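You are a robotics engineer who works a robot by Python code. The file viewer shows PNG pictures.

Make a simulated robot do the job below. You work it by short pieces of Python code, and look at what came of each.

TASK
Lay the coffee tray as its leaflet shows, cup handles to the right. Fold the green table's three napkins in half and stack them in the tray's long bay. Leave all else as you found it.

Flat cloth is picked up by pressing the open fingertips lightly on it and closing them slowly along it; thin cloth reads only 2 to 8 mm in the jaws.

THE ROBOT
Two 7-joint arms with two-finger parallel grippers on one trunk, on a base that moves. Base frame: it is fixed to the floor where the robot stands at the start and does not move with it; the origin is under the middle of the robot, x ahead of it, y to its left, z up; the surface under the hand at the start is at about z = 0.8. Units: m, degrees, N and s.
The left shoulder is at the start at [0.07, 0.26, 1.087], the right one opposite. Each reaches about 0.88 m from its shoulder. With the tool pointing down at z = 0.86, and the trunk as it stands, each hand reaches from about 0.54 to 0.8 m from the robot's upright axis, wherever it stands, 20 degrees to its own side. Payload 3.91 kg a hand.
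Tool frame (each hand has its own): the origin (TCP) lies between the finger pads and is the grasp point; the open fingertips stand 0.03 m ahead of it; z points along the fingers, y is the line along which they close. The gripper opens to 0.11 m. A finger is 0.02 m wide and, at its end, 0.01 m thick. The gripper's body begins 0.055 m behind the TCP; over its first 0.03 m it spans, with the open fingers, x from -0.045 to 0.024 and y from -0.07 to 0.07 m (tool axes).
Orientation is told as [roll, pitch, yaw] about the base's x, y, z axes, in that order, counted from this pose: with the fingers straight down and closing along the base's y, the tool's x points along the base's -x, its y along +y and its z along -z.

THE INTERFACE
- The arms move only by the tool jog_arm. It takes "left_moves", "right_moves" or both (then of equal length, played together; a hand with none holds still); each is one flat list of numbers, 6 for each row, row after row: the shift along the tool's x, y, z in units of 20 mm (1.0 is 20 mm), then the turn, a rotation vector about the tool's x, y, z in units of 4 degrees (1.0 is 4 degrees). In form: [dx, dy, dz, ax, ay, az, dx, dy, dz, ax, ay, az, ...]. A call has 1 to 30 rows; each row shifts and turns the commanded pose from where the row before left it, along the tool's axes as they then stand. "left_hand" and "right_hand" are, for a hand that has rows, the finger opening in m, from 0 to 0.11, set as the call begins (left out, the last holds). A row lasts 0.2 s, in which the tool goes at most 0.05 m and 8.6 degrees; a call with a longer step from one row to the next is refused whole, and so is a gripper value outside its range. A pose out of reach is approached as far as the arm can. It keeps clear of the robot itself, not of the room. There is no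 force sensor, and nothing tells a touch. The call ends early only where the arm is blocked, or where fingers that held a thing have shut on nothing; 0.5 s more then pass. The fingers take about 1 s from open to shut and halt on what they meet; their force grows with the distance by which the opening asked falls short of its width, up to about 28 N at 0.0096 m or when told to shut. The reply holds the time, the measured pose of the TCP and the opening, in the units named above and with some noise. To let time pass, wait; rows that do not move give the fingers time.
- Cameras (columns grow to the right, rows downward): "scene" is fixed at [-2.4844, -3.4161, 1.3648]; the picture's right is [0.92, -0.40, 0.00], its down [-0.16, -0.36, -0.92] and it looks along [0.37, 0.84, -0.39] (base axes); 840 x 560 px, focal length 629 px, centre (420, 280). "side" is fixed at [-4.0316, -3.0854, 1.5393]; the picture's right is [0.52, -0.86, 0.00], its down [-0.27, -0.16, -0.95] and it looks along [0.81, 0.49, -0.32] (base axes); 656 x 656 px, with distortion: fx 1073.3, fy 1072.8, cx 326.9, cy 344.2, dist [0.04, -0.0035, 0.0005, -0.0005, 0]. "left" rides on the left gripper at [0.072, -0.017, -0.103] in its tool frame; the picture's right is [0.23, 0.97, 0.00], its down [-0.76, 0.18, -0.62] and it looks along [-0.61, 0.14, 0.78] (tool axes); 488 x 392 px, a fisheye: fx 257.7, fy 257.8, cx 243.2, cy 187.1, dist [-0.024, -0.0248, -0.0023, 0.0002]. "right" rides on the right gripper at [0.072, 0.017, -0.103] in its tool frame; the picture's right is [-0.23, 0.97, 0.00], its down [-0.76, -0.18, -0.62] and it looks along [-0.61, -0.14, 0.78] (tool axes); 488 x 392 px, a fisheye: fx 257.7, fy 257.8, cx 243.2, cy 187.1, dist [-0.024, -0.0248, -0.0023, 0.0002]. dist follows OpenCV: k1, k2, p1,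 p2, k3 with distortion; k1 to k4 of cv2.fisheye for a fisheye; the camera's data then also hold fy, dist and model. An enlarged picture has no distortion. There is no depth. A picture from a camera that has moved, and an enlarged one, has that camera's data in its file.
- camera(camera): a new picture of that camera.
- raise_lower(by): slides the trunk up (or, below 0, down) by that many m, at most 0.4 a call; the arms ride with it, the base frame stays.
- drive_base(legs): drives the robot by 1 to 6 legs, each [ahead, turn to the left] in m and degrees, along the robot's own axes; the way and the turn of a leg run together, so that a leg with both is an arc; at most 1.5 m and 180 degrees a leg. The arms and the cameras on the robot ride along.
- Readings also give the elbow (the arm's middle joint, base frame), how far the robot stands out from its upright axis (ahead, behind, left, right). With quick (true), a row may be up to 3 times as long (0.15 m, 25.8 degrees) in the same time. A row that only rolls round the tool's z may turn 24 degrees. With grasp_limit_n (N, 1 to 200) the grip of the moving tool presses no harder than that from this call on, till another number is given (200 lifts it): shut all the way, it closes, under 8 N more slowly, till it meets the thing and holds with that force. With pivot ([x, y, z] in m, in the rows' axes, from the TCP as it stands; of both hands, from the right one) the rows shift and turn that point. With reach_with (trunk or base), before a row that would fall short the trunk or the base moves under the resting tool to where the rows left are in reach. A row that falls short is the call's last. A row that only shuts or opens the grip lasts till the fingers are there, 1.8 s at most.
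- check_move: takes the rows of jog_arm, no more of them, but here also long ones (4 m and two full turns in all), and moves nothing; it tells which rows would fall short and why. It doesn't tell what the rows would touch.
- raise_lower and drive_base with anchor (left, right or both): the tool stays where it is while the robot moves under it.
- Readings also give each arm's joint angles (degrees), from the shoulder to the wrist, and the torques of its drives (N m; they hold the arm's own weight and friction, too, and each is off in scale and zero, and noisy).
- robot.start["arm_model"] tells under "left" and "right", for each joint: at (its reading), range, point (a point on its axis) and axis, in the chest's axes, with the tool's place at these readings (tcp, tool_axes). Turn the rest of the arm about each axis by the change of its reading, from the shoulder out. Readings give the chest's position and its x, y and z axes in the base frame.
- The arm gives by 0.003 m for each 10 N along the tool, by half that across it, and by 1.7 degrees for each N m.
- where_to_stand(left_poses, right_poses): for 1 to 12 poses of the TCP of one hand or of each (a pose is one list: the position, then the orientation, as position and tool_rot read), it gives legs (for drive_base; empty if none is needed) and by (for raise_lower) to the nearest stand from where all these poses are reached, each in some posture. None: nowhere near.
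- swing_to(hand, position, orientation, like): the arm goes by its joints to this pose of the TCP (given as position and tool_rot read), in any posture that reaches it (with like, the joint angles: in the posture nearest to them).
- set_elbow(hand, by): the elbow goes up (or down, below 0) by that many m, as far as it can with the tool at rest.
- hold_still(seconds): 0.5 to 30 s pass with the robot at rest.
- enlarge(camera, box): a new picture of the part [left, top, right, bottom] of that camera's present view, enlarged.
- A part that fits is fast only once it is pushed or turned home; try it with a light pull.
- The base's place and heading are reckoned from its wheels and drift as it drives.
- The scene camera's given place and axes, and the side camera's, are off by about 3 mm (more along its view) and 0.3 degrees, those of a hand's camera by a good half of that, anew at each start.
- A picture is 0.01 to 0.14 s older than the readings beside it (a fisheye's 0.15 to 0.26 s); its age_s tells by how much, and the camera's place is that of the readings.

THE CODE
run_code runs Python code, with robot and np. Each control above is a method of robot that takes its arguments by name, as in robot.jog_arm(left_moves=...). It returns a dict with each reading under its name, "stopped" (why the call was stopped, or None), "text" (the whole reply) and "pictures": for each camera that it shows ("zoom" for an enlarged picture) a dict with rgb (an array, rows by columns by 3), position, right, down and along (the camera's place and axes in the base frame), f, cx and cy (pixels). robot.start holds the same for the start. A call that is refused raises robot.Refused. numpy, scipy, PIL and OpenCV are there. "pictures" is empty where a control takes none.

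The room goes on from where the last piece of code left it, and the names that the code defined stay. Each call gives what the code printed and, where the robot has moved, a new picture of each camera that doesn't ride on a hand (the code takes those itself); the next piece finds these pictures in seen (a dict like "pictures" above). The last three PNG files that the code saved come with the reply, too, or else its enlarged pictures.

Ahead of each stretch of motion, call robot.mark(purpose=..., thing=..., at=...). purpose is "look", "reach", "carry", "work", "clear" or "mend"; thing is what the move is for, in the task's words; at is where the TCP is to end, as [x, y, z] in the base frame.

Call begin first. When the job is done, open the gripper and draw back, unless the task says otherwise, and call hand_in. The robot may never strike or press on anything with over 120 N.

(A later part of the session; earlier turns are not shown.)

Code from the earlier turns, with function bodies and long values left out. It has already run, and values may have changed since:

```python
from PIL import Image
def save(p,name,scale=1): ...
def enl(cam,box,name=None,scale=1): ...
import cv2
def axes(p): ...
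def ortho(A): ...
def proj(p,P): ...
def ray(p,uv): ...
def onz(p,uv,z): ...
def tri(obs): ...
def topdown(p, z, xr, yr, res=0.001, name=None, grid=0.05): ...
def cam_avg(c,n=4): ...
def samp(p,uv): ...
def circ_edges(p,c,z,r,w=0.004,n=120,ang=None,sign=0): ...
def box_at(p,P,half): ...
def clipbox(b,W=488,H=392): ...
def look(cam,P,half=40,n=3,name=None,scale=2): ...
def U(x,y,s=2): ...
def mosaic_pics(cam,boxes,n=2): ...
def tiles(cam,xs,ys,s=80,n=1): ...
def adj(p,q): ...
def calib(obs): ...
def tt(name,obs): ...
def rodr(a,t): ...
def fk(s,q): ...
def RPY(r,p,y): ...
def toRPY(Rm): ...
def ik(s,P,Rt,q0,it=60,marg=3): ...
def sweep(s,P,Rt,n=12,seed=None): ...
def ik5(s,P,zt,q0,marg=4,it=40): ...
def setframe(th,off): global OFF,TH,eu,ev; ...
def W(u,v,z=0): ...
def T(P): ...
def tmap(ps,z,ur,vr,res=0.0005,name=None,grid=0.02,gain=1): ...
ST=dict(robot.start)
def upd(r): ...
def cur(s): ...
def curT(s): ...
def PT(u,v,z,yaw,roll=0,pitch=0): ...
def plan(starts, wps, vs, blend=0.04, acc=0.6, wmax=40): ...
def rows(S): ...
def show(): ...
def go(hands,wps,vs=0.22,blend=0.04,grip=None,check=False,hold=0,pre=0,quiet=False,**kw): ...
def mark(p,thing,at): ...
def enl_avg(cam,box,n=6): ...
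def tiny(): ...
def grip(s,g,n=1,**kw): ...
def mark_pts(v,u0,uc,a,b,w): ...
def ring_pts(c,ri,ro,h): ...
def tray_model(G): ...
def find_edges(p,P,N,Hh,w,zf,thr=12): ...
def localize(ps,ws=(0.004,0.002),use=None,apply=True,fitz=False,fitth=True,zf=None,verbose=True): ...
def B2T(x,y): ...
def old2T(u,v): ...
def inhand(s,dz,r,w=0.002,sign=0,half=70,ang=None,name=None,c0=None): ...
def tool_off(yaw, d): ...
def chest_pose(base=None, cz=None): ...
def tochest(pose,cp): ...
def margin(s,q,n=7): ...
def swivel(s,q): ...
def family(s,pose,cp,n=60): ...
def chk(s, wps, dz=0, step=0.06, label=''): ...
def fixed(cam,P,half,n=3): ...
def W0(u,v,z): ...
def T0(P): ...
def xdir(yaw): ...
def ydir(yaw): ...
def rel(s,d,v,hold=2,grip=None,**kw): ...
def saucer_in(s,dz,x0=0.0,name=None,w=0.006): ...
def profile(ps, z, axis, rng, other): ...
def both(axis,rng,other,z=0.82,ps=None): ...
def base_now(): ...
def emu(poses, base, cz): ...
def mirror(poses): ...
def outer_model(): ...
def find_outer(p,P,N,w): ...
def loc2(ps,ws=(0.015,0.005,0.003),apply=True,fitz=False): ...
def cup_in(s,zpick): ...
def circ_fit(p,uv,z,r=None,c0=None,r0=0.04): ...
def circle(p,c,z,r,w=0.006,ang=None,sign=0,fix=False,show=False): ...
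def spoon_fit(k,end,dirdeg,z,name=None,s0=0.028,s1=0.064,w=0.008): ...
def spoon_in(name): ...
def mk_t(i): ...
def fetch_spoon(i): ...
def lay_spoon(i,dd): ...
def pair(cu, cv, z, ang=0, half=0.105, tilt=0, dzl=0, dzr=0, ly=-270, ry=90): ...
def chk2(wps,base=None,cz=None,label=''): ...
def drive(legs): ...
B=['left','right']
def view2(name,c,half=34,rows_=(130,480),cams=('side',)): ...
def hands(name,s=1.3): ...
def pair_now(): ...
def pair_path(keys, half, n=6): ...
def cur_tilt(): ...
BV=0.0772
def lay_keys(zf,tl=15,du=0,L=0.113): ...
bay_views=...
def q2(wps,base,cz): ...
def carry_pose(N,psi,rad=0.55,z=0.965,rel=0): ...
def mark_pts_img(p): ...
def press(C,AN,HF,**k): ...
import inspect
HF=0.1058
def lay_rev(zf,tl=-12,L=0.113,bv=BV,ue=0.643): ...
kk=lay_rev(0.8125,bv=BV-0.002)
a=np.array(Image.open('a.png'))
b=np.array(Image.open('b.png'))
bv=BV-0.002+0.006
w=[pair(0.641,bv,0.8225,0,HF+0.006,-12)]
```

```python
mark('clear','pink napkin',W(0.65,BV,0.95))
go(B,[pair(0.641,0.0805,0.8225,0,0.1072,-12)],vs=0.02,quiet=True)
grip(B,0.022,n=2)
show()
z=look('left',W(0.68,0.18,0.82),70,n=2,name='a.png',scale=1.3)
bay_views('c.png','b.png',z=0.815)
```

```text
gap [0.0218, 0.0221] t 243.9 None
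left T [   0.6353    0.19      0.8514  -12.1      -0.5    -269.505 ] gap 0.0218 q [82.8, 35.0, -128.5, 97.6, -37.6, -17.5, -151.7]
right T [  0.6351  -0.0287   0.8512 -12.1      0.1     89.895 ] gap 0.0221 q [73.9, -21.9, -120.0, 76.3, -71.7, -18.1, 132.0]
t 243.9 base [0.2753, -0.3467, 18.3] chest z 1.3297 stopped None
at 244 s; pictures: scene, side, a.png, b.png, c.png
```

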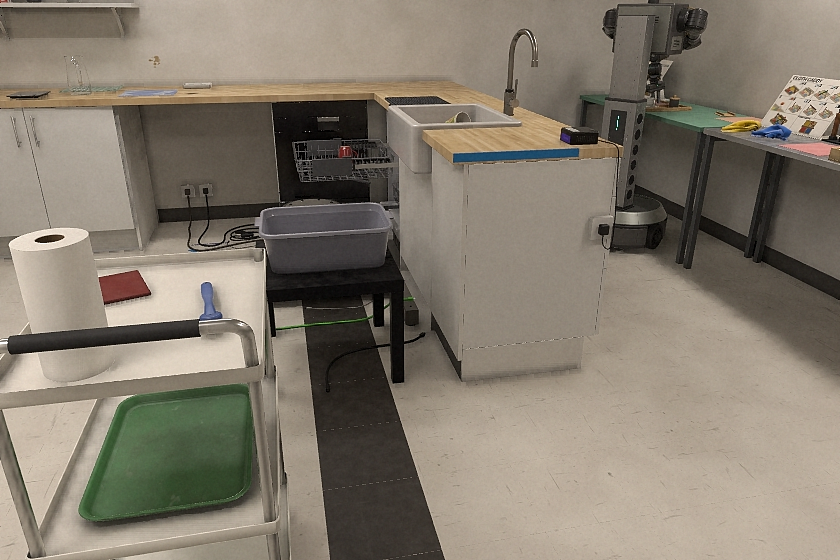

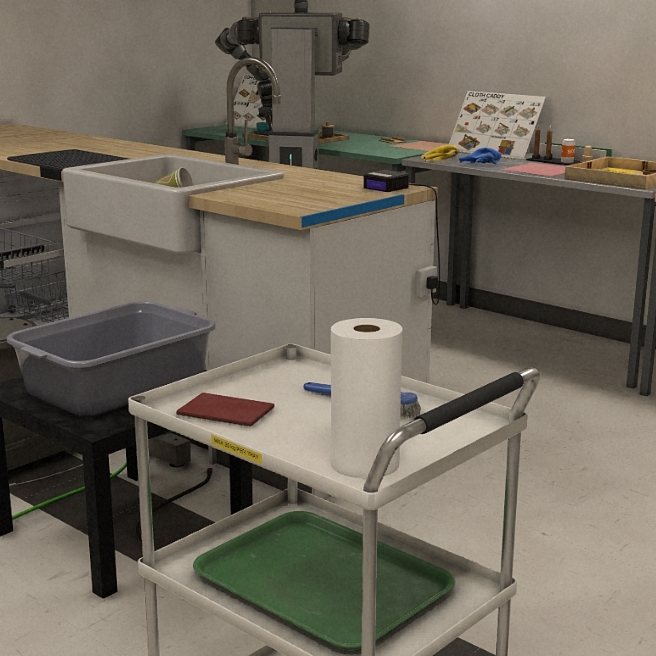

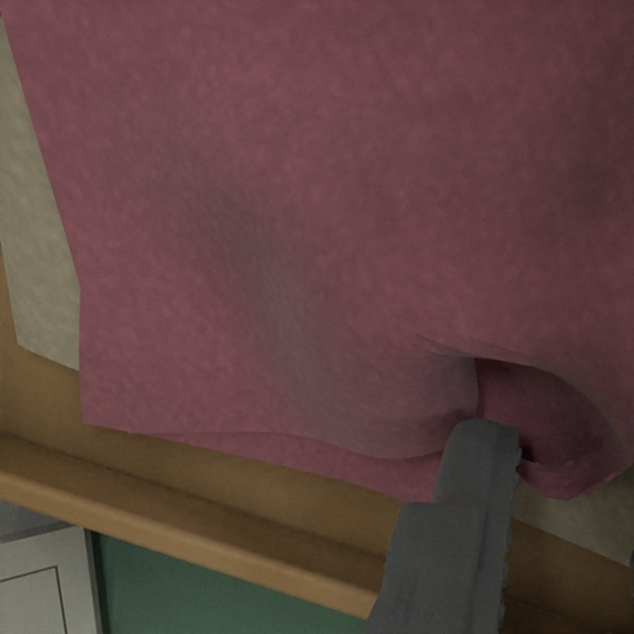

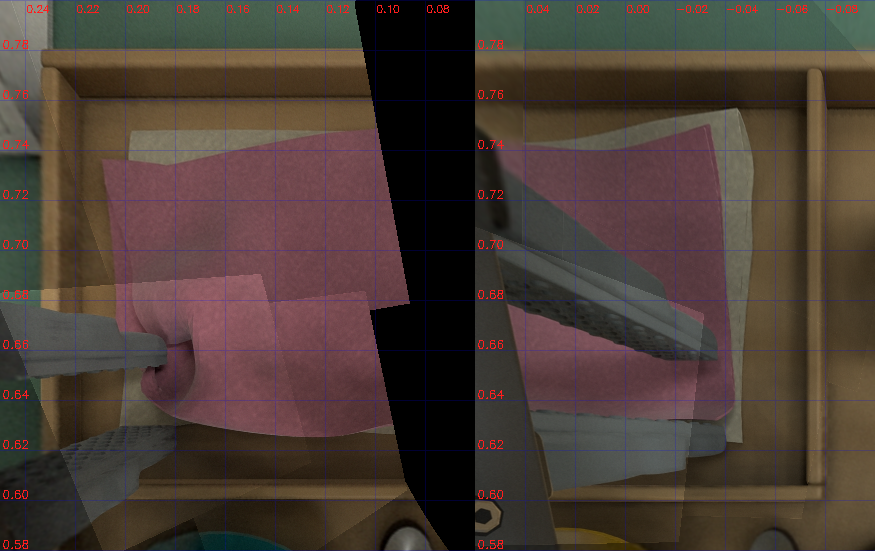

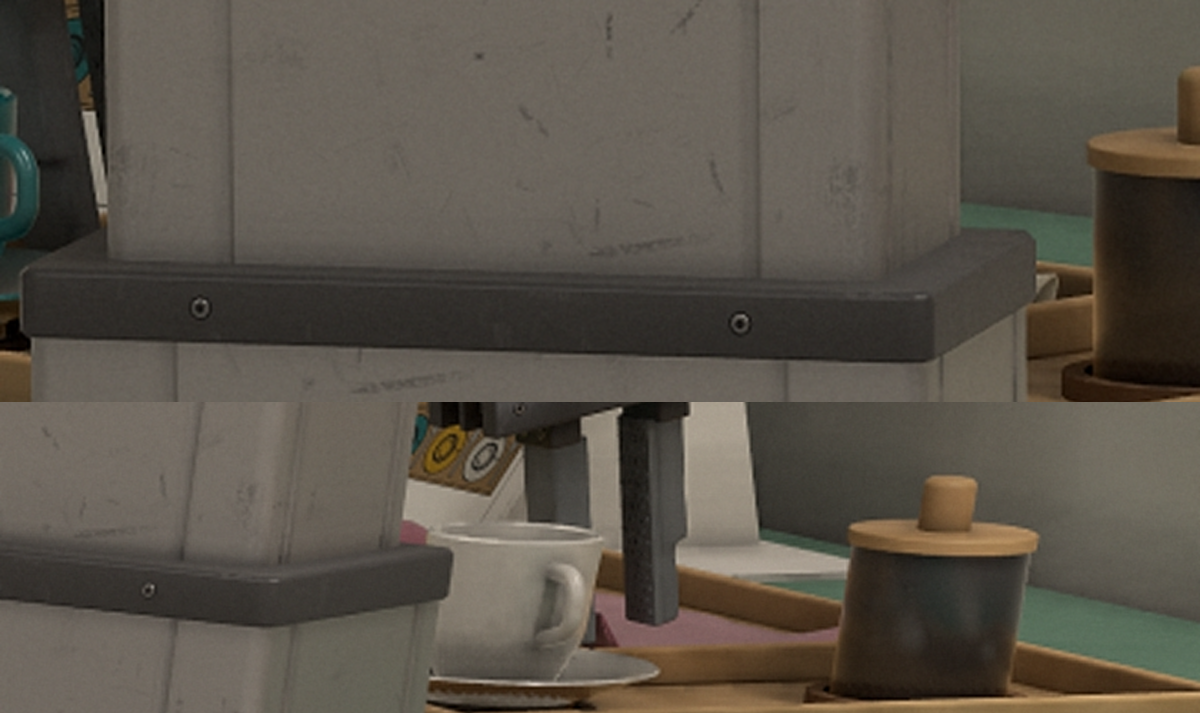

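```python
w=[pair(0.637,0.083,0.833,0,0.1115,-12),pair(0.636,0.082,0.86,0,0.112,-8),pair(0.65,0.075,0.93,0,0.112,0)]
r=go(B,w,check=True)
go(B,w,vs=[0.04,0.08,0.14],blend=[0.004,0.01,0],hold=2)
z=look('left',W(0.68,0.15,0.82),60,n=2,name='a.png',scale=1.6)
bay_views('c.png','b.png',z=0.815)
```

```text
5 rows: every row is in reach
left T [   0.6496    0.1874    0.9609   -0.1       0.     -270.105 ] gap 0.0218 q [95.6, 30.9, -122.9, 99.2, -59.6, 0.1, -143.1]
right T [ 0.6503 -0.0366  0.9602  0.3     0.3    89.995 ] gap 0.0221 q [87.2, -11.8, -108.7, 91.3, -72.0, -2.8, 133.0]
t 246.1 base [0.2753, -0.3467, 18.3] chest z 1.3292 stopped None
at 246 s; pictures: scene, side, a.png, b.png, c.png
```

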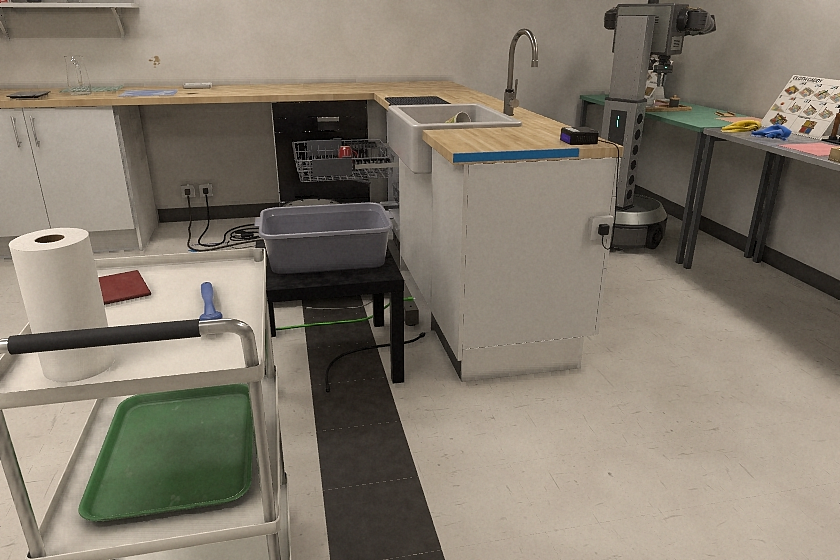

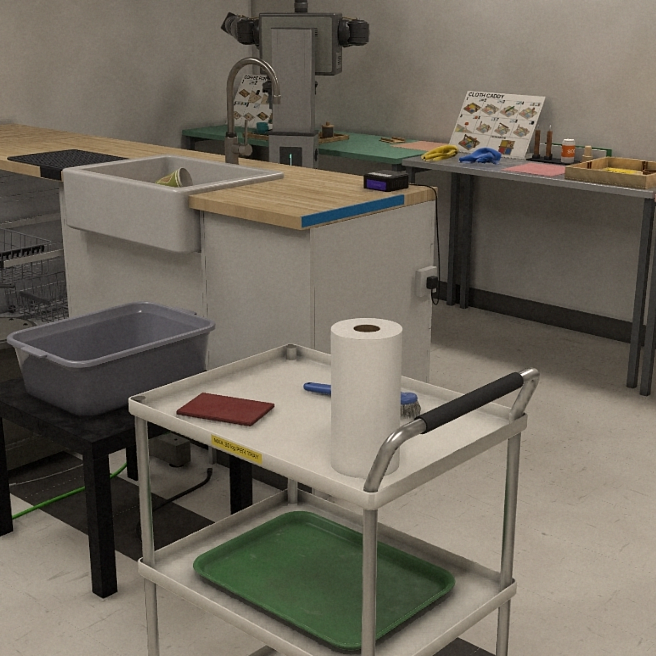

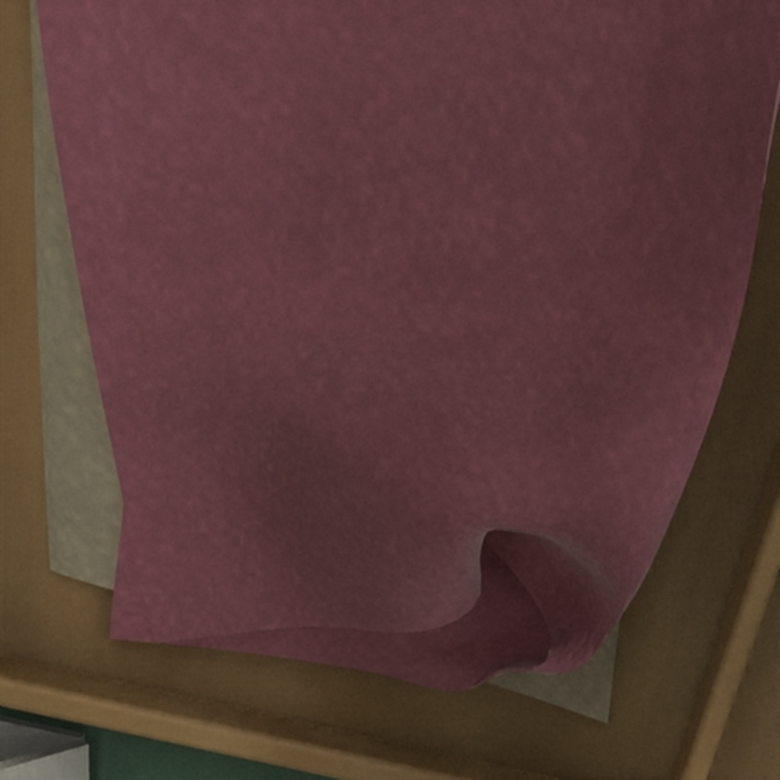

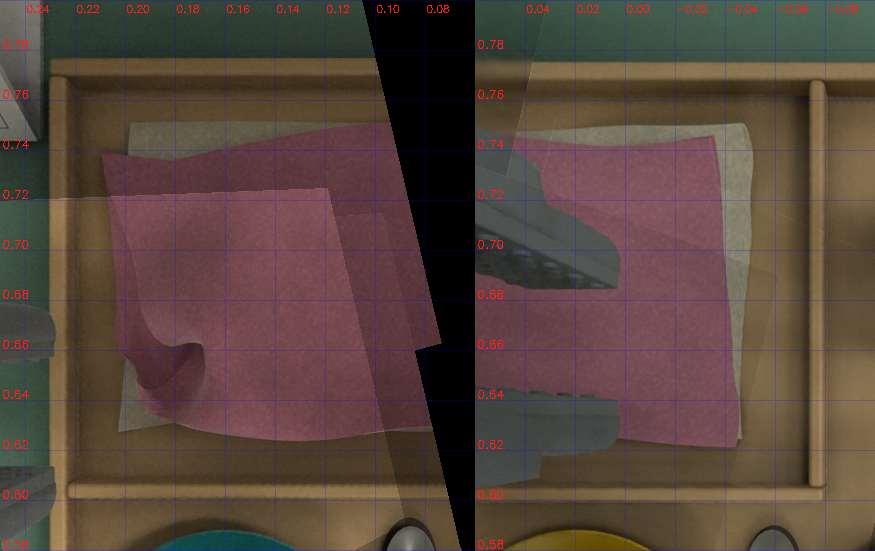

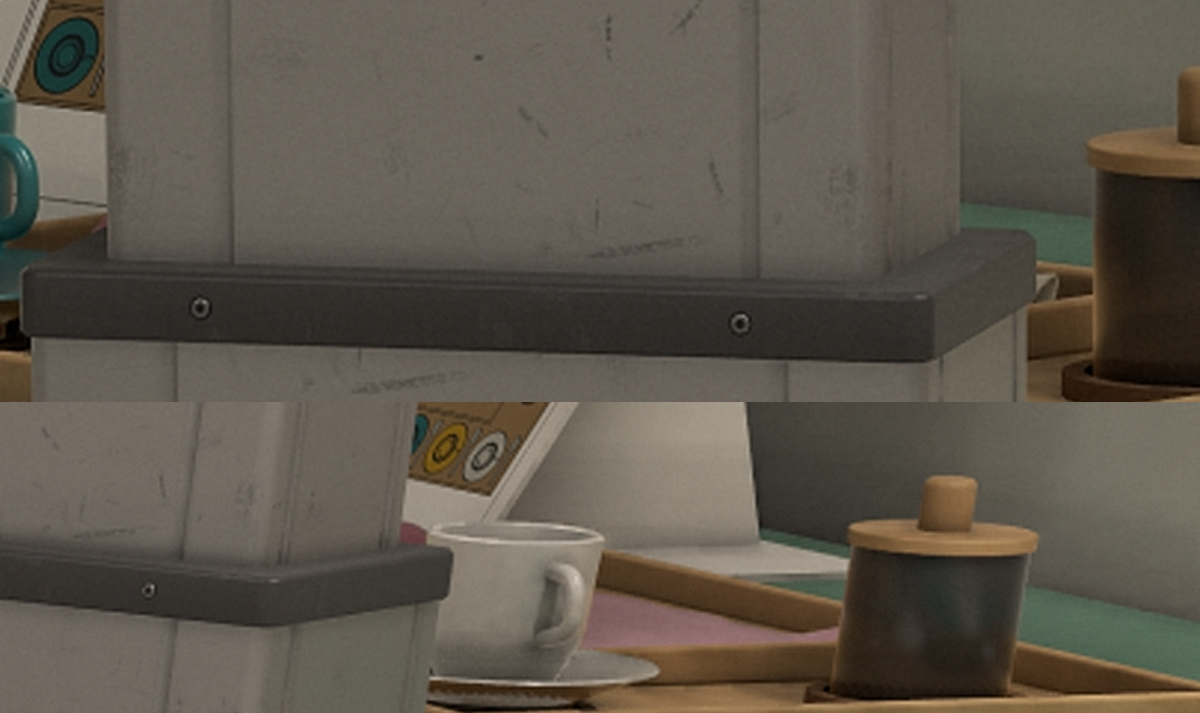

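```python
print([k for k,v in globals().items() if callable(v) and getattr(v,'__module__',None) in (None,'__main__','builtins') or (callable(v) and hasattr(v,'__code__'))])
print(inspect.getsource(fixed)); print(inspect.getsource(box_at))
for cam in ('scene','side'):
    z=fixed(cam,W0(0.65,0.16,0.83),14,3)
    im=np.clip(z['rgb'],0,255).astype(np.uint8).copy(); im=cv2.resize(im,None,fx=1.5,fy=1.5,interpolation=cv2.INTER_CUBIC)
    for (u,v) in [(0.645,0.16),(0.645,0.10)]:
        for zz in (0.81,0.82,0.83,0.84,0.85):
            P=W0(u,v,zz)-np.array(z['position']); d=P@np.array(z['along']); x=z['cx']+z['f']*(P@np.array(z['right']))/d; y=z['cy']+z['f']*(P@np.array(z['down']))/d
            cv2.circle(im,(int(x*1.5),int(y*1.5)),3,(0,255,0),-1); cv2.putText(im,'%.2f'%zz,(int(x*1.5)+5,int(y*1.5)),0,0.45,(0,255,0),1)
    Image.fromarray(im).save('a.png' if cam=='scene' else 'b.png')
z=look('left',W(0.65,0.18,0.825),28,n=4,name='c.png',scale=2)
```

```text
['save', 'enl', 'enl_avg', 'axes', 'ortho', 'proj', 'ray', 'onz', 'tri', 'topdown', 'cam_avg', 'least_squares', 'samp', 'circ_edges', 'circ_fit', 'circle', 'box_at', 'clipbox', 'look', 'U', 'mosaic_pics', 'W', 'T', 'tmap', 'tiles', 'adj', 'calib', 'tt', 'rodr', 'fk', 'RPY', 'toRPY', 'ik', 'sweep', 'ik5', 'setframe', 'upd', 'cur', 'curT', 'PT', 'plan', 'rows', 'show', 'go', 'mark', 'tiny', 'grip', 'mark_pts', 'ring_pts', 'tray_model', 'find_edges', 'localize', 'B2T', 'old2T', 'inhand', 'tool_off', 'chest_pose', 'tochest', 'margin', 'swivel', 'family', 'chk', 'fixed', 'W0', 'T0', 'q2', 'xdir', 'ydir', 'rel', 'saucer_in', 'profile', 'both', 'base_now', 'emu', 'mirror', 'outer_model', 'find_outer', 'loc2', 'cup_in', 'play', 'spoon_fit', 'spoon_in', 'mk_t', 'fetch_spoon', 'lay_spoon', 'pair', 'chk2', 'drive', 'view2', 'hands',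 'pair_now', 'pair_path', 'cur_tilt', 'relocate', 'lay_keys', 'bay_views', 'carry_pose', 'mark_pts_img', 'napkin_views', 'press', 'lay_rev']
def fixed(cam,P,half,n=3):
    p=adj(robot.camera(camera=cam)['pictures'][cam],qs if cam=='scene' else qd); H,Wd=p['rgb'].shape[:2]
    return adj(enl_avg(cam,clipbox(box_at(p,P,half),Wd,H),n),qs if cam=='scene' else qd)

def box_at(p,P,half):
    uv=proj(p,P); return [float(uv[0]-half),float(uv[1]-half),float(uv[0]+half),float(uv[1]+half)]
at 246 s; pictures: a.png, b.png, c.png
```

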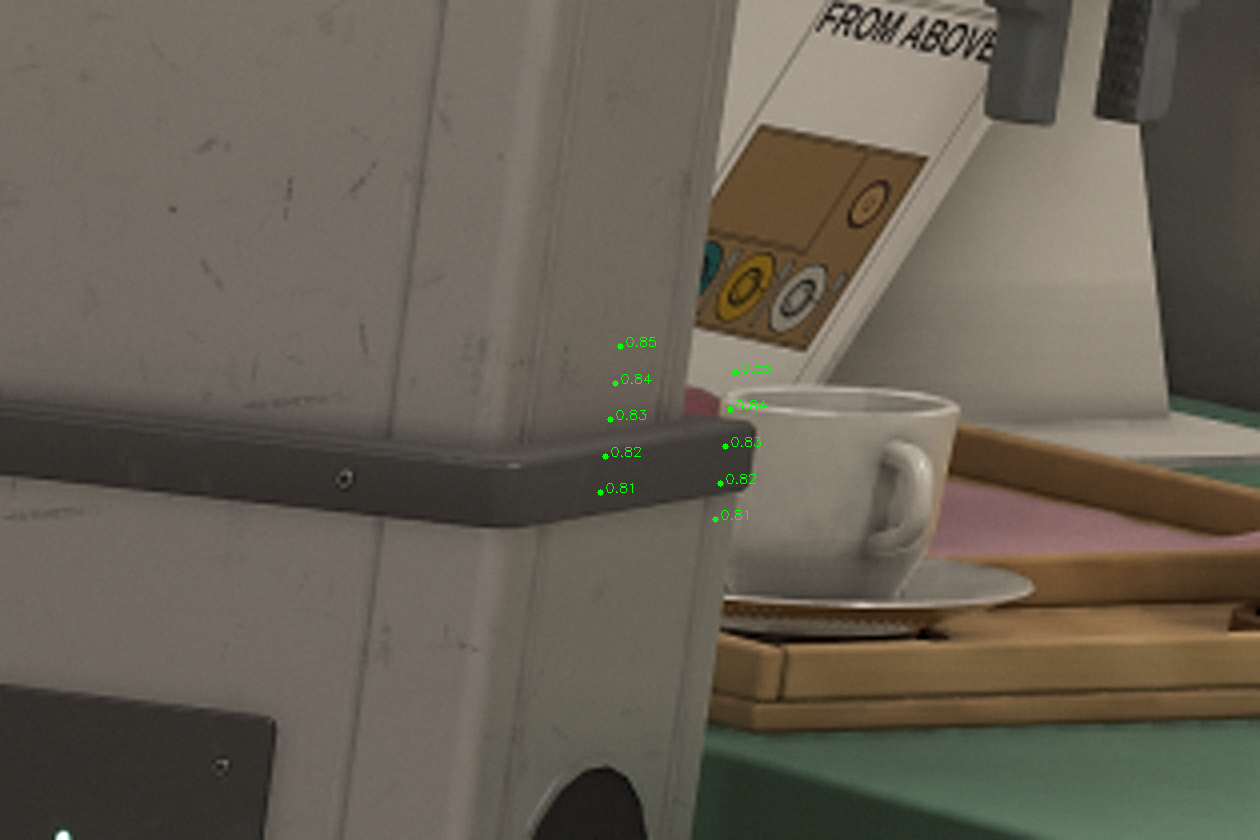

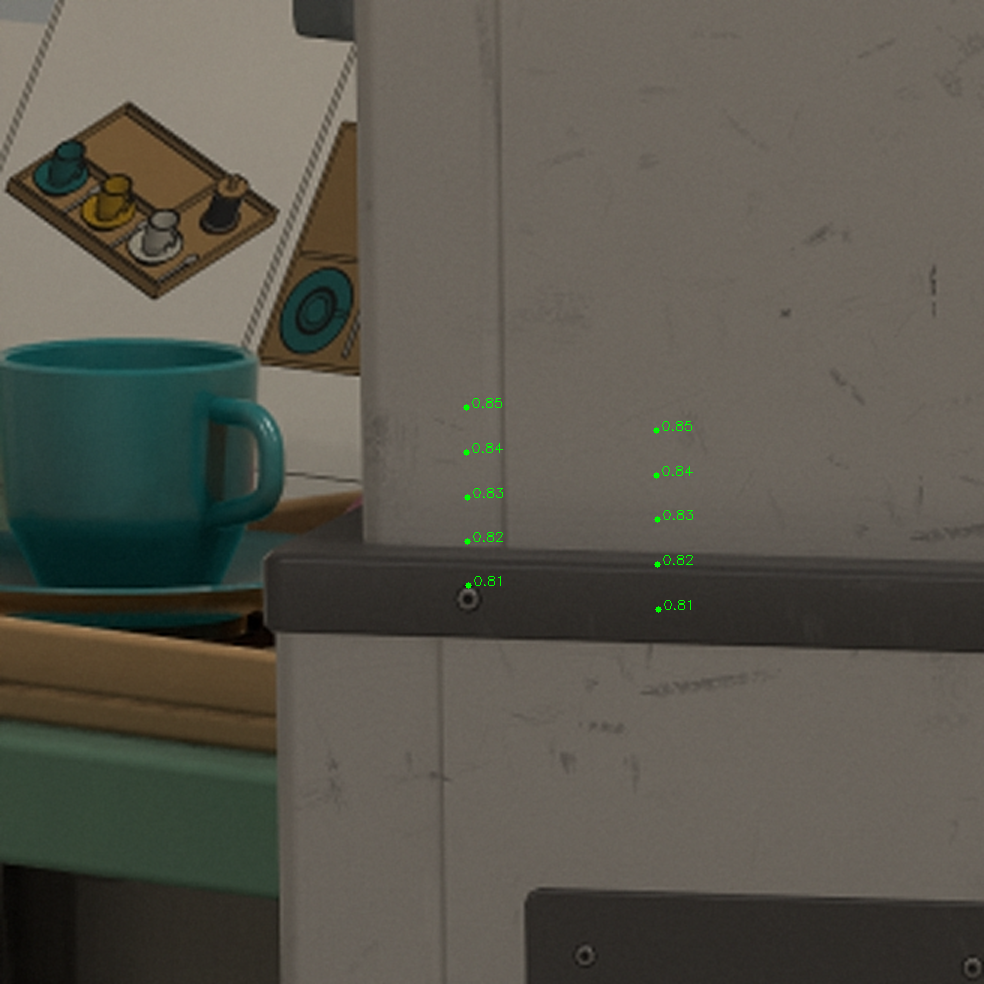

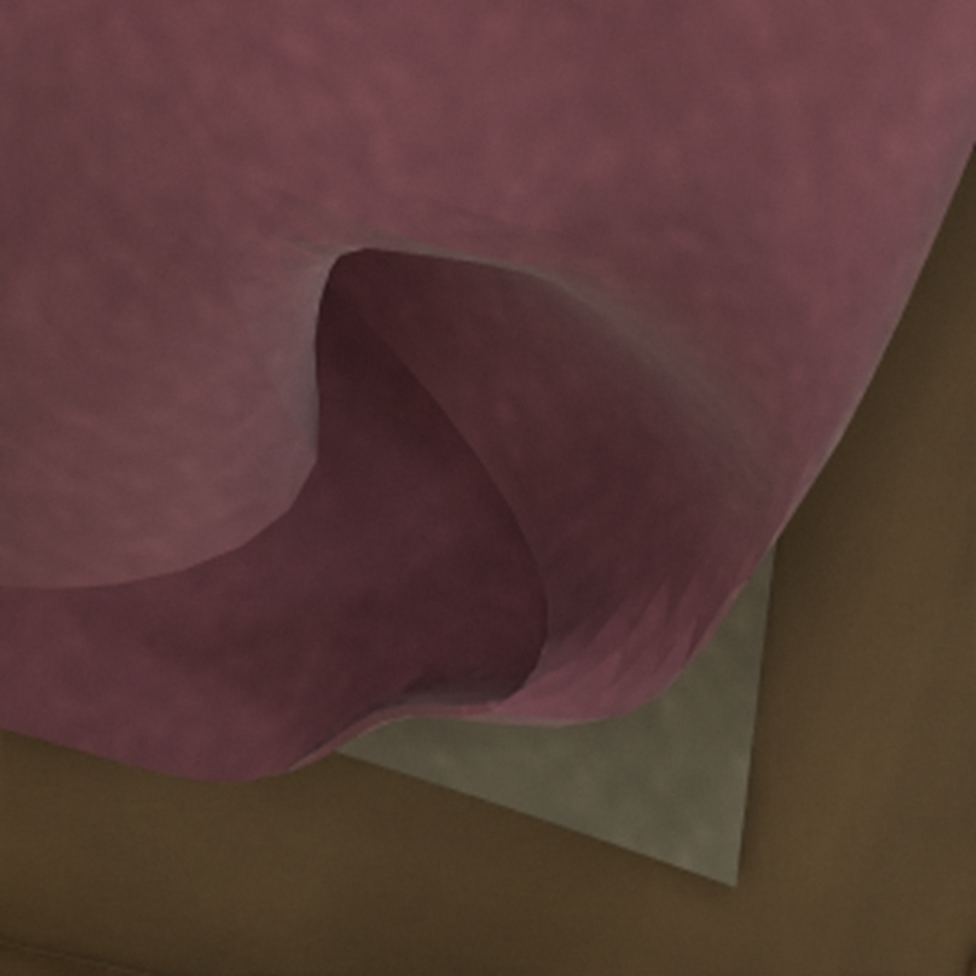

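```python
PA=look('left',W(0.66,0.18,0.825),45,n=4,name='a.png',scale=2)
print(T(np.array(PA['position'])),PA['f'],PA['cx'],PA['cy'],PA['rgb'].shape)
hands('b.png',1.4)
```

```text
[0.6659 0.1146 1.0642] 1102.3 290.9 745.3 (488, 488, 3)
at 246 s; pictures: a.png, b.png
```

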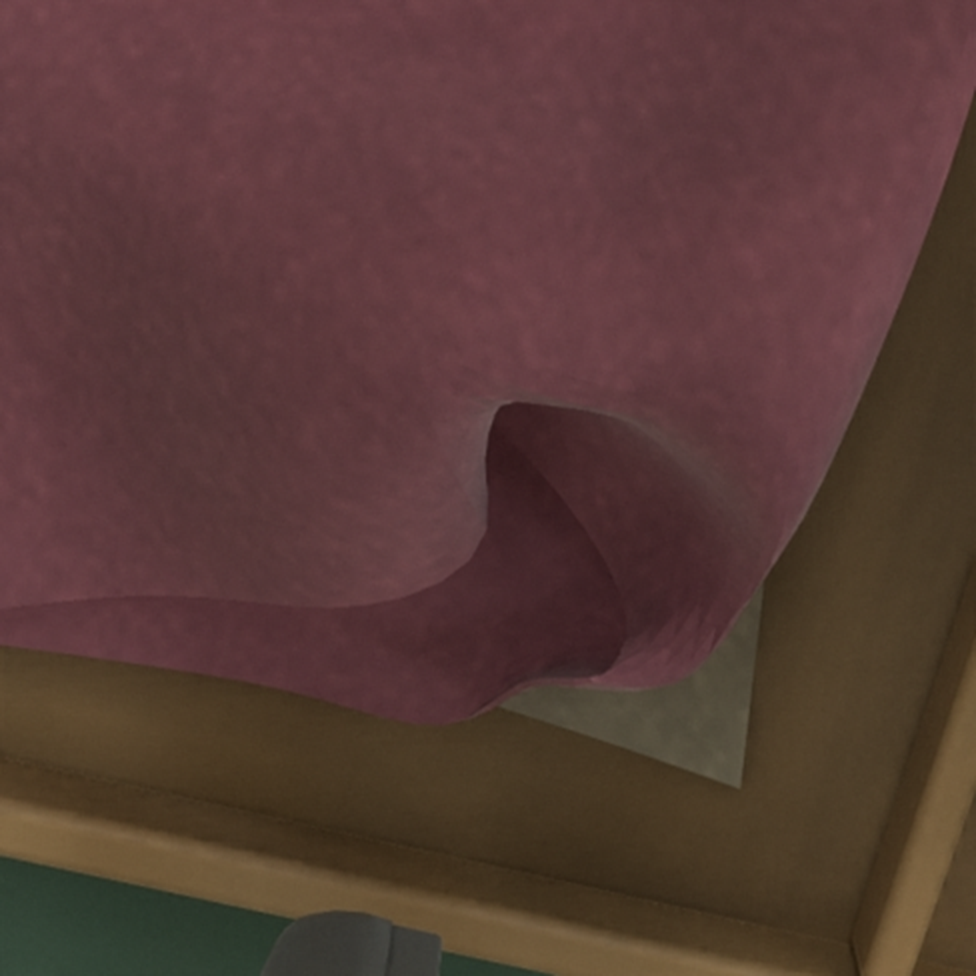

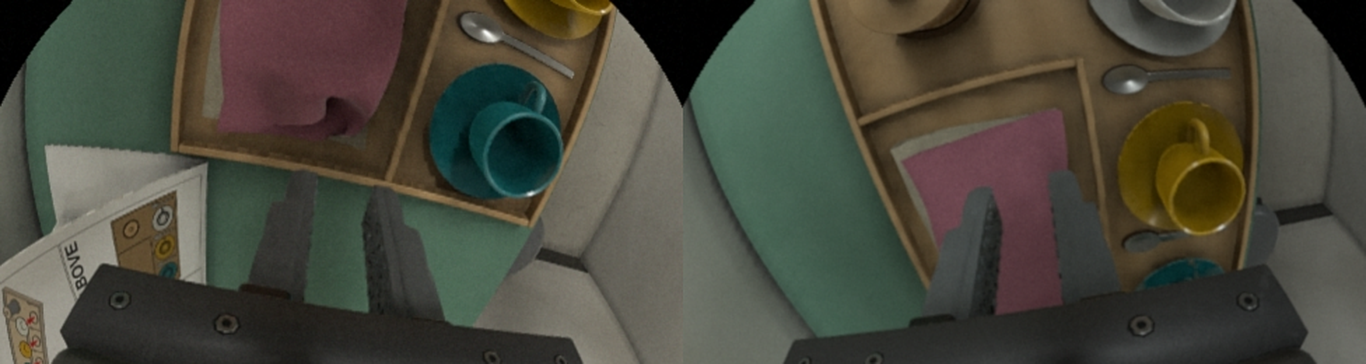

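```python
mark('mend','pink napkin',W(0.672,0.195,0.90))
w=[PT(0.66,0.195,0.95,-180),PT(0.672,0.20,0.905,-90)]
r=go('left',w,vs=0.1,blend=0.03,check=True)
if 'every row' in r['text']:
    go('left',w,vs=0.24,blend=0.2,hold=2)
    PB=look('left',W(0.66,0.18,0.825),55,n=4,name='a.png',scale=2)
    print(T(np.array(PB['position'])))
    hands('b.png',1.4)
```

```text
55 rows: every row is in reach
left T [  0.6717   0.2001   0.9042  -0.1     -0.1    -89.705 ] gap 0.0218 q [77.1, 31.0, -100.2, 83.4, -72.0, -9.0, 22.2]
right T [ 0.6502 -0.0363  0.9602  0.2     0.3    89.995 ] gap 0.0221 q [87.2, -11.8, -108.6, 91.3, -72.0, -2.8, 133.0]
t 251.6 base [0.2753, -0.3467, 18.3] chest z 1.3285 stopped None
[0.6543 0.2723 1.0075]
at 252 s; pictures: scene, side, a.png, b.png
```

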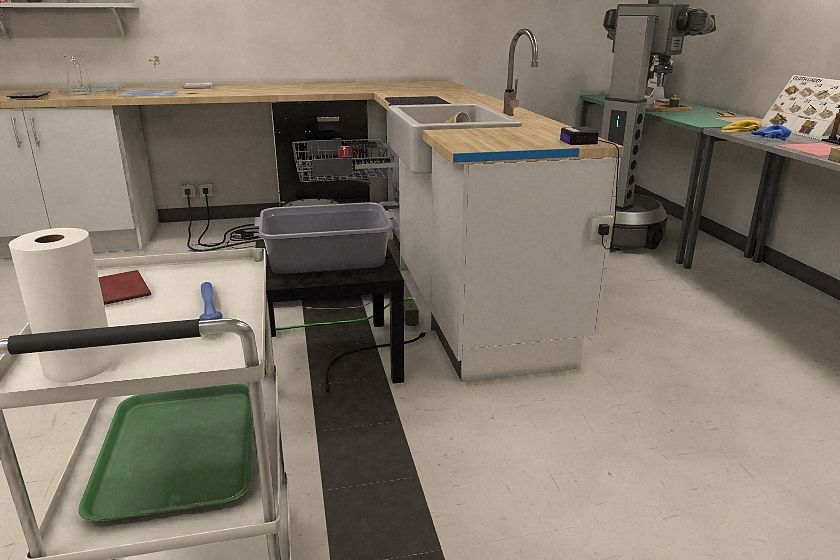

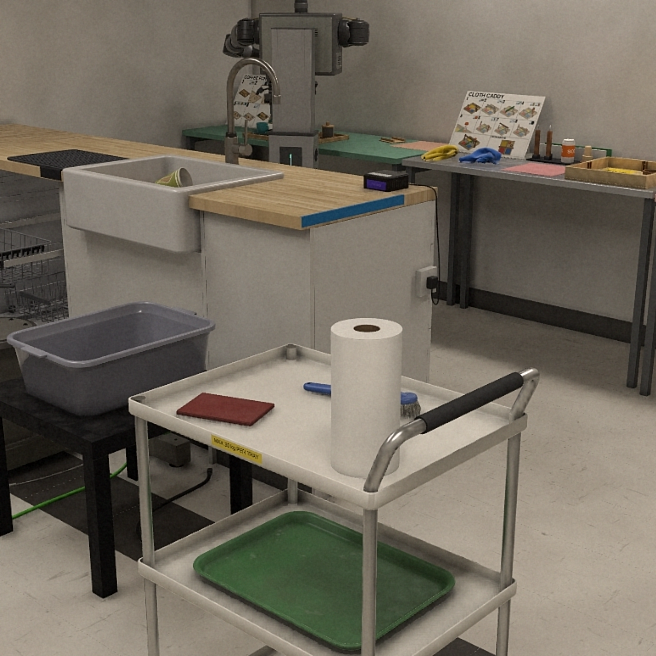

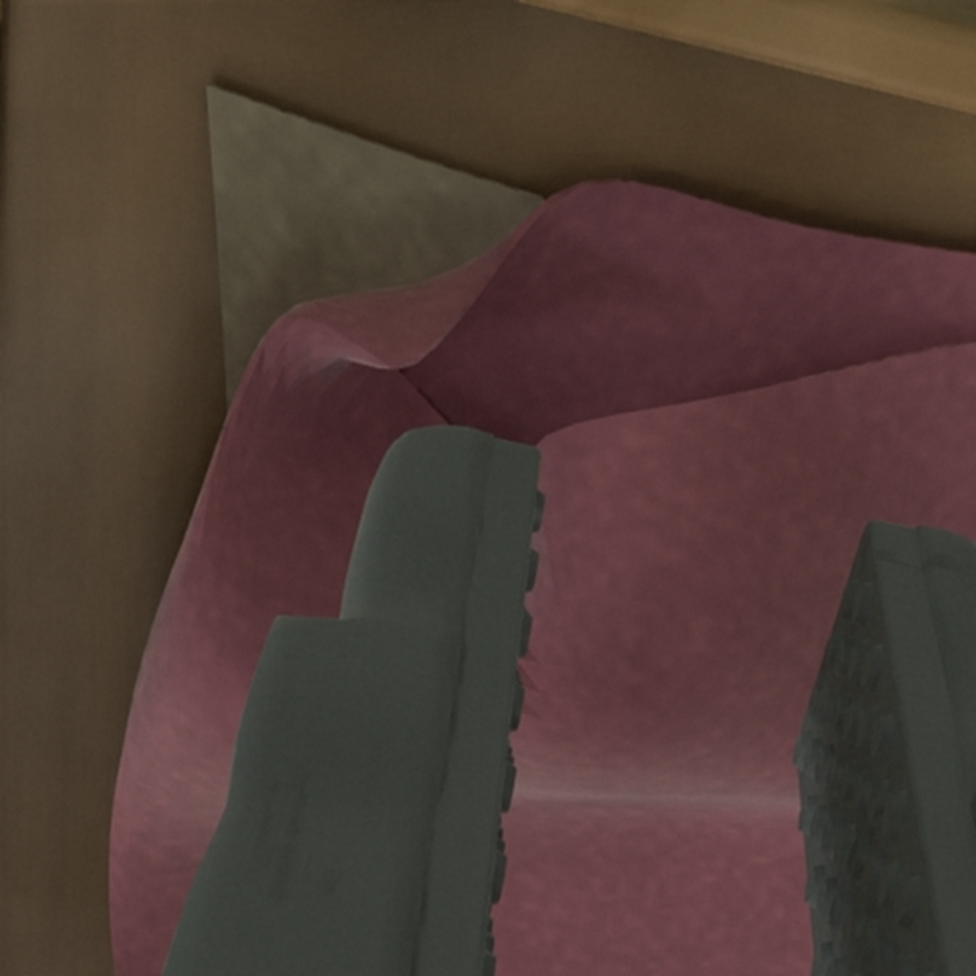

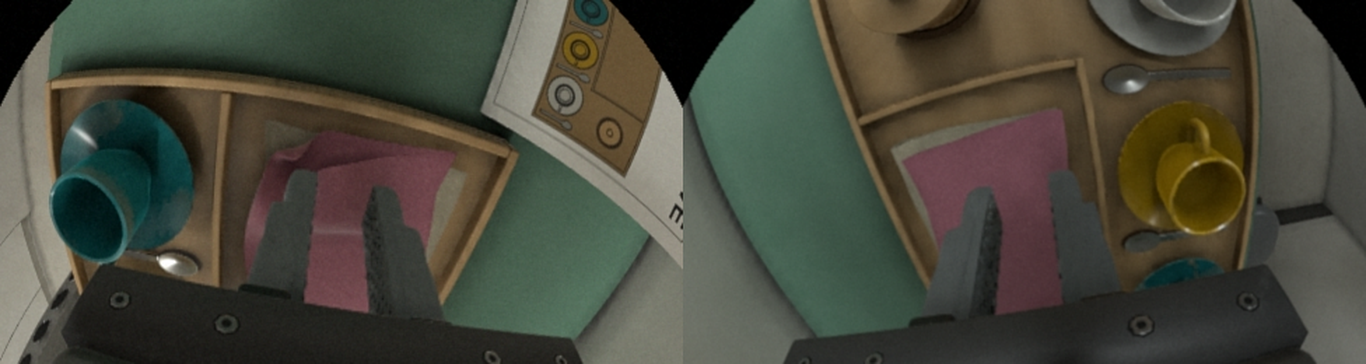

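```python
def epi(pa,ptsA,pb,poly,sa=2,sb=2):
    poly=np.array(poly,float)/sb; dense=np.vstack([np.linspace(a,b,40) for a,b in zip(poly[:-1],poly[1:])])
    for q in ptsA:
        best=None
        for d in dense:
            X,e=tri([(pa,np.array(q)/sa),(pb,d)]); err=np.abs(e).sum()
            if best is None or err<best[0]: best=(err,X,d)
        print(q,np.round(T(best[1]),4),'err',round(best[0],1),np.round(best[2]*sb))
print('top edge')
epi(PA,[(0,608),(150,597),(250,602),(330,606),(400,597),(430,585),(470,555),(487,525)],PB,[(976,340),(800,378),(650,410),(580,422),(540,440)])
print('flap edge')
epi(PA,[(600,555),(622,600),(625,640),(612,668),(590,678),(545,675),(500,703),(450,722)],PB,[(450,420),(400,372),(420,362),(470,305),(520,235),(560,192),(620,180)])
print('bottom edge')
epi(PA,[(400,718),(300,695),(150,662),(0,645)],PB,[(620,180),(780,218),(976,250)])
print('cream corner',T(tri([(PA,np.array([741,788])/2),(PB,np.array([207,86])/2)])[0]))
PB2=look('left',W(0.70,0.18,0.82),75,n=4,name='a.png',scale=2)
```

```text
top edge
(0, 608) [0.707  0.2031 0.8101] err 60.0 [976. 340.]
(150, 597) [0.6966 0.1996 0.8078] err 0.8 [917. 353.]
(250, 602) [0.6852 0.1961 0.8124] err 0.4 [800. 378.]
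(330, 606) [0.6764 0.1935 0.8159] err 0.9 [708. 398.]
(400, 597) [0.6691 0.1905 0.8169] err 0.4 [627. 414.]
(430, 585) [0.6661 0.1887 0.8161] err 0.2 [593. 420.]
(470, 555) [0.6624 0.1853 0.8141] err 0.2 [550. 435.]
(487, 525) [0.6614 0.1828 0.8104] err 2.6 [540. 440.]
flap edge
(600, 555) [0.6482 0.184  0.8068] err 0.0 [414. 386.]
(622, 600) [0.6459 0.187  0.8112] err 9.5 [400. 372.]
(625, 640) [0.6456 0.1894 0.817 ] err 15.8 [400. 372.]
(612, 668) [0.6462 0.1913 0.8212] err 10.9 [400. 372.]
(590, 678) [0.6475 0.1921 0.8234] err 0.0 [403. 374.]
(545, 675) [0.6526 0.1912 0.8288] err 0.0 [450. 420.]
(500, 703) [0.6558 0.2021 0.8084] err 0.0 [520. 235.]
(450, 722) [0.6609 0.2068 0.8049] err 0.3 [583. 187.]
bottom edge
(400, 718) [0.6667 0.208  0.804 ] err 0.4 [645. 186.]
(300, 695) [0.6787 0.2081 0.8039] err 0.2 [764. 214.]
(150, 662) [0.6963 0.2088 0.8023] err 1.0 [936. 243.]
(0, 645) [0.7067 0.2095 0.8036] err 72.2 [976. 250.]
cream corner [0.6248 0.2072 0.8034]
at 252 s; pictures: a.png
```

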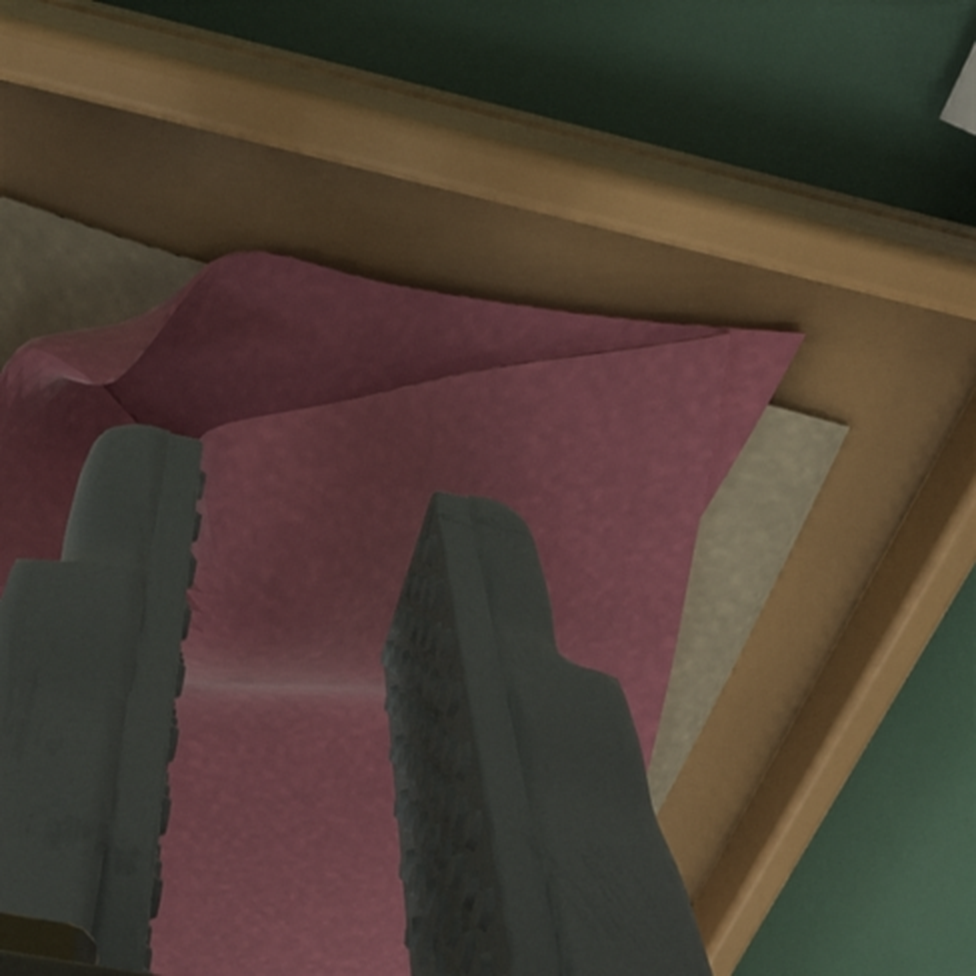

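```python
print(T(onz(PB,np.array([650,800])/2,0.835)),T(onz(PB,np.array([150,800])/2,0.83)))
mark('mend','pink napkin',W(0.660,0.158,0.846))
t0=np.array(ST['left_joint torques'])
w=[PT(0.660,0.158,0.882,-90),PT(0.660,0.158,0.853,-90),PT(0.660,0.158,0.8455,-90)]
go('left',w,vs=[0.08,0.04,0.015],blend=[0.008,0.002,0],hold=2,grip=0.016)
print(np.round(np.array(ST['left_joint torques'])-t0,1))
z=look('left',W(0.665,0.17,0.815),80,n=3,name='a.png',scale=2)
hands('b.png',1.4)
view2('c.png',(0.69,0.06,0.83),half=30,rows_=(200,420),cams=('scene',))
```

```text
[0.679  0.1589 0.835 ] [0.6294 0.1435 0.83  ]
left T [  0.6605   0.158    0.8452  -0.1     -0.1    -90.205 ] gap 0.0157 q [70.2, 27.8, -101.4, 83.2, -67.3, -14.8, 23.9]
right T [ 0.6502 -0.0363  0.9602  0.2     0.3    89.995 ] gap 0.0221 q [87.2, -11.8, -108.6, 91.3, -72.0, -2.8, 133.0]
t 254.1 base [0.2753, -0.3467, 18.3] chest z 1.3285 stopped None
[-1.2  1.1 -0.   1.5  0.1 -0.2  0. ]
at 254 s; pictures: scene, side, a.png, b.png, c.png
```

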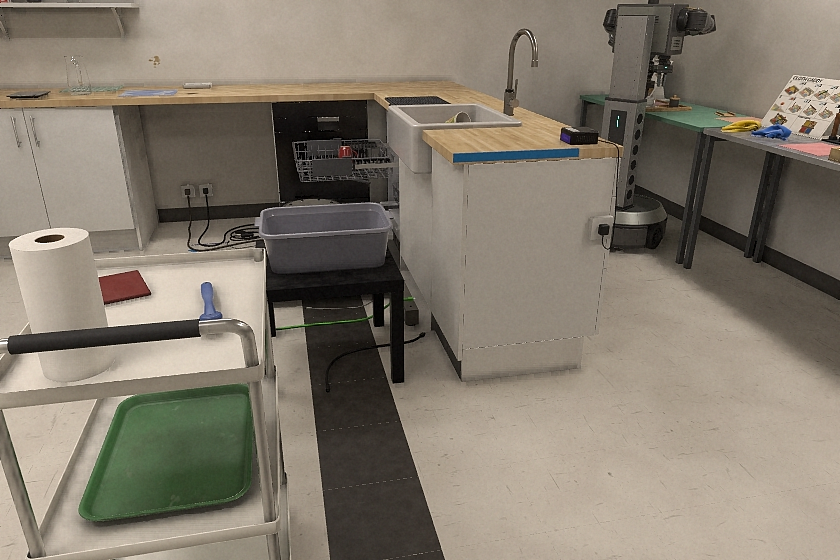

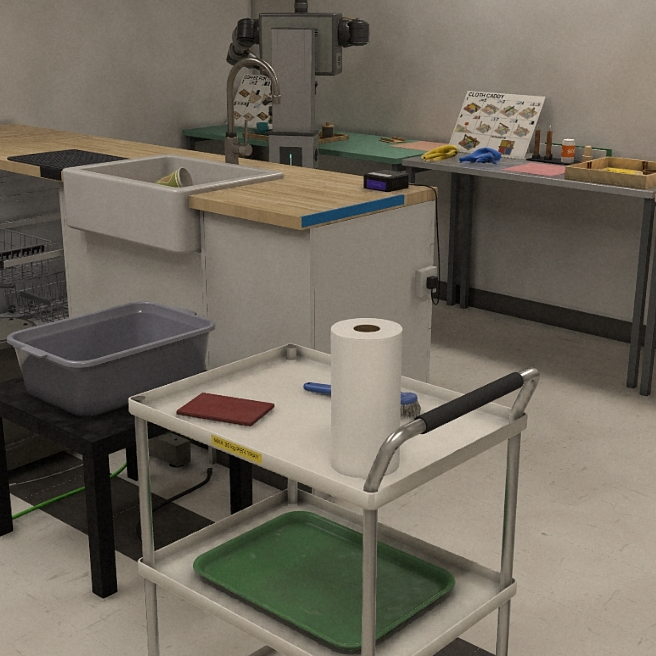

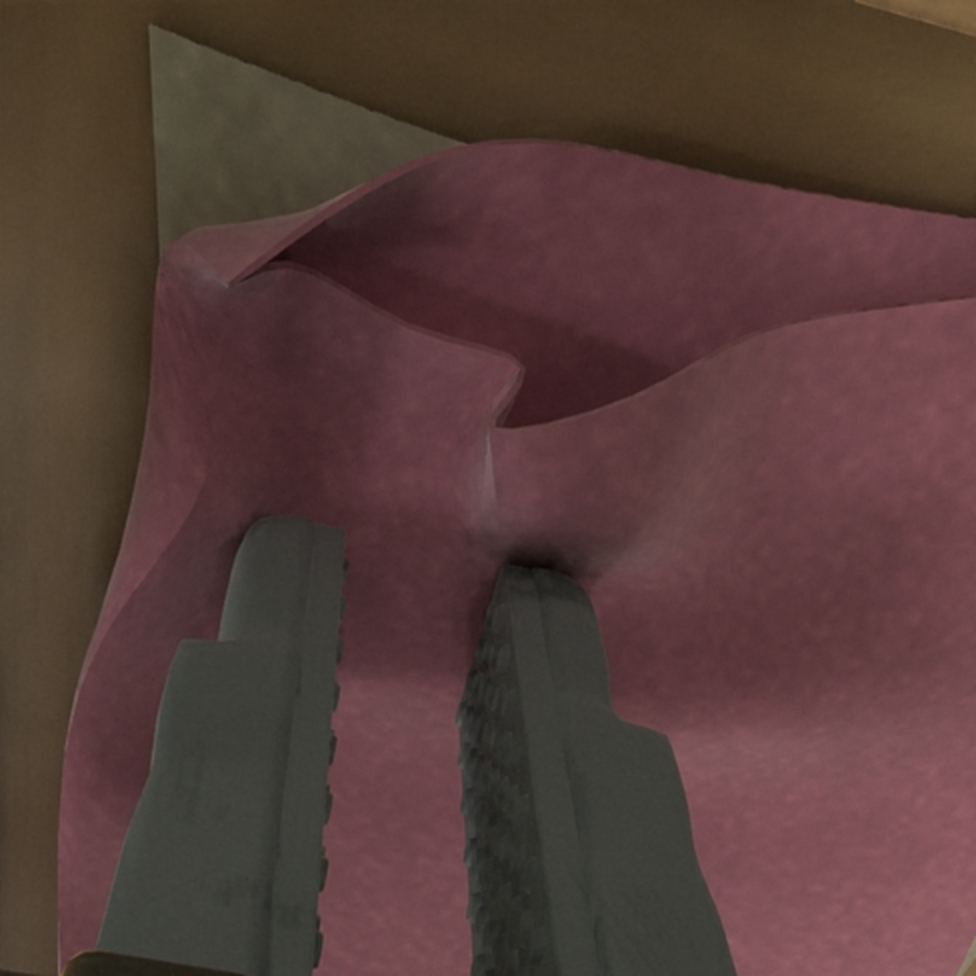

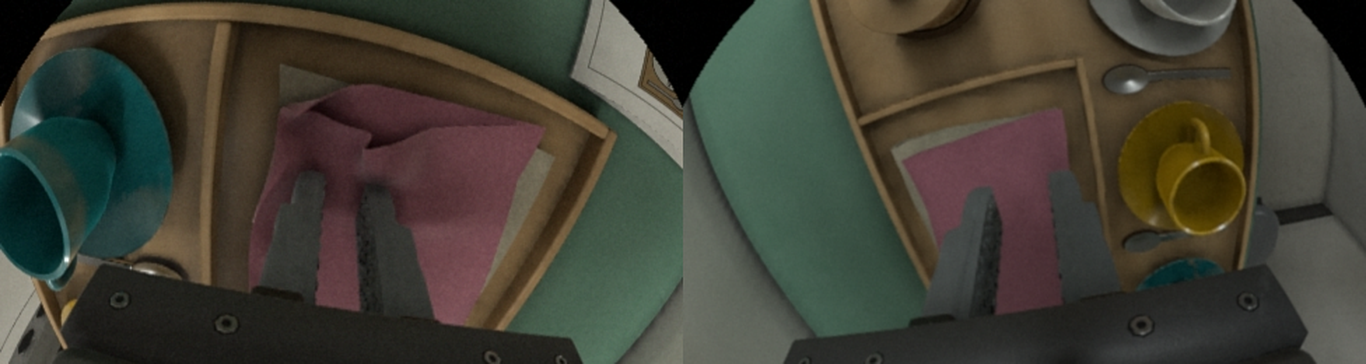

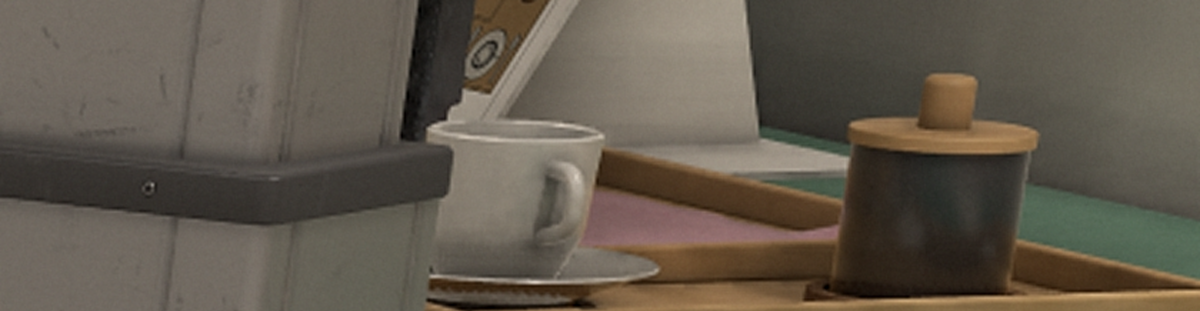

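```python
go('left',[PT(0.661,0.168,0.885,-90)],vs=0.05,hold=3)
PC=look('left',W(0.665,0.17,0.815),65,n=3,name='a.png',scale=2)
hands('b.png',1.4)
view2('c.png',(0.69,0.06,0.83),half=30,rows_=(200,420),cams=('scene',))
```

```text
left T [  0.6604   0.1682   0.8849  -0.1     -0.1    -90.205 ] gap 0.0157 q [73.9, 30.1, -99.5, 87.6, -71.7, -13.0, 26.3]
right T [ 0.6502 -0.0364  0.9602  0.2     0.3    89.995 ] gap 0.0221 q [87.2, -11.8, -108.6, 91.3, -72.0, -2.8, 133.0]
t 255.8 base [0.2753, -0.3467, 18.3] chest z 1.3285 stopped None
at 256 s; pictures: scene, side, a.png, b.png, c.png
```

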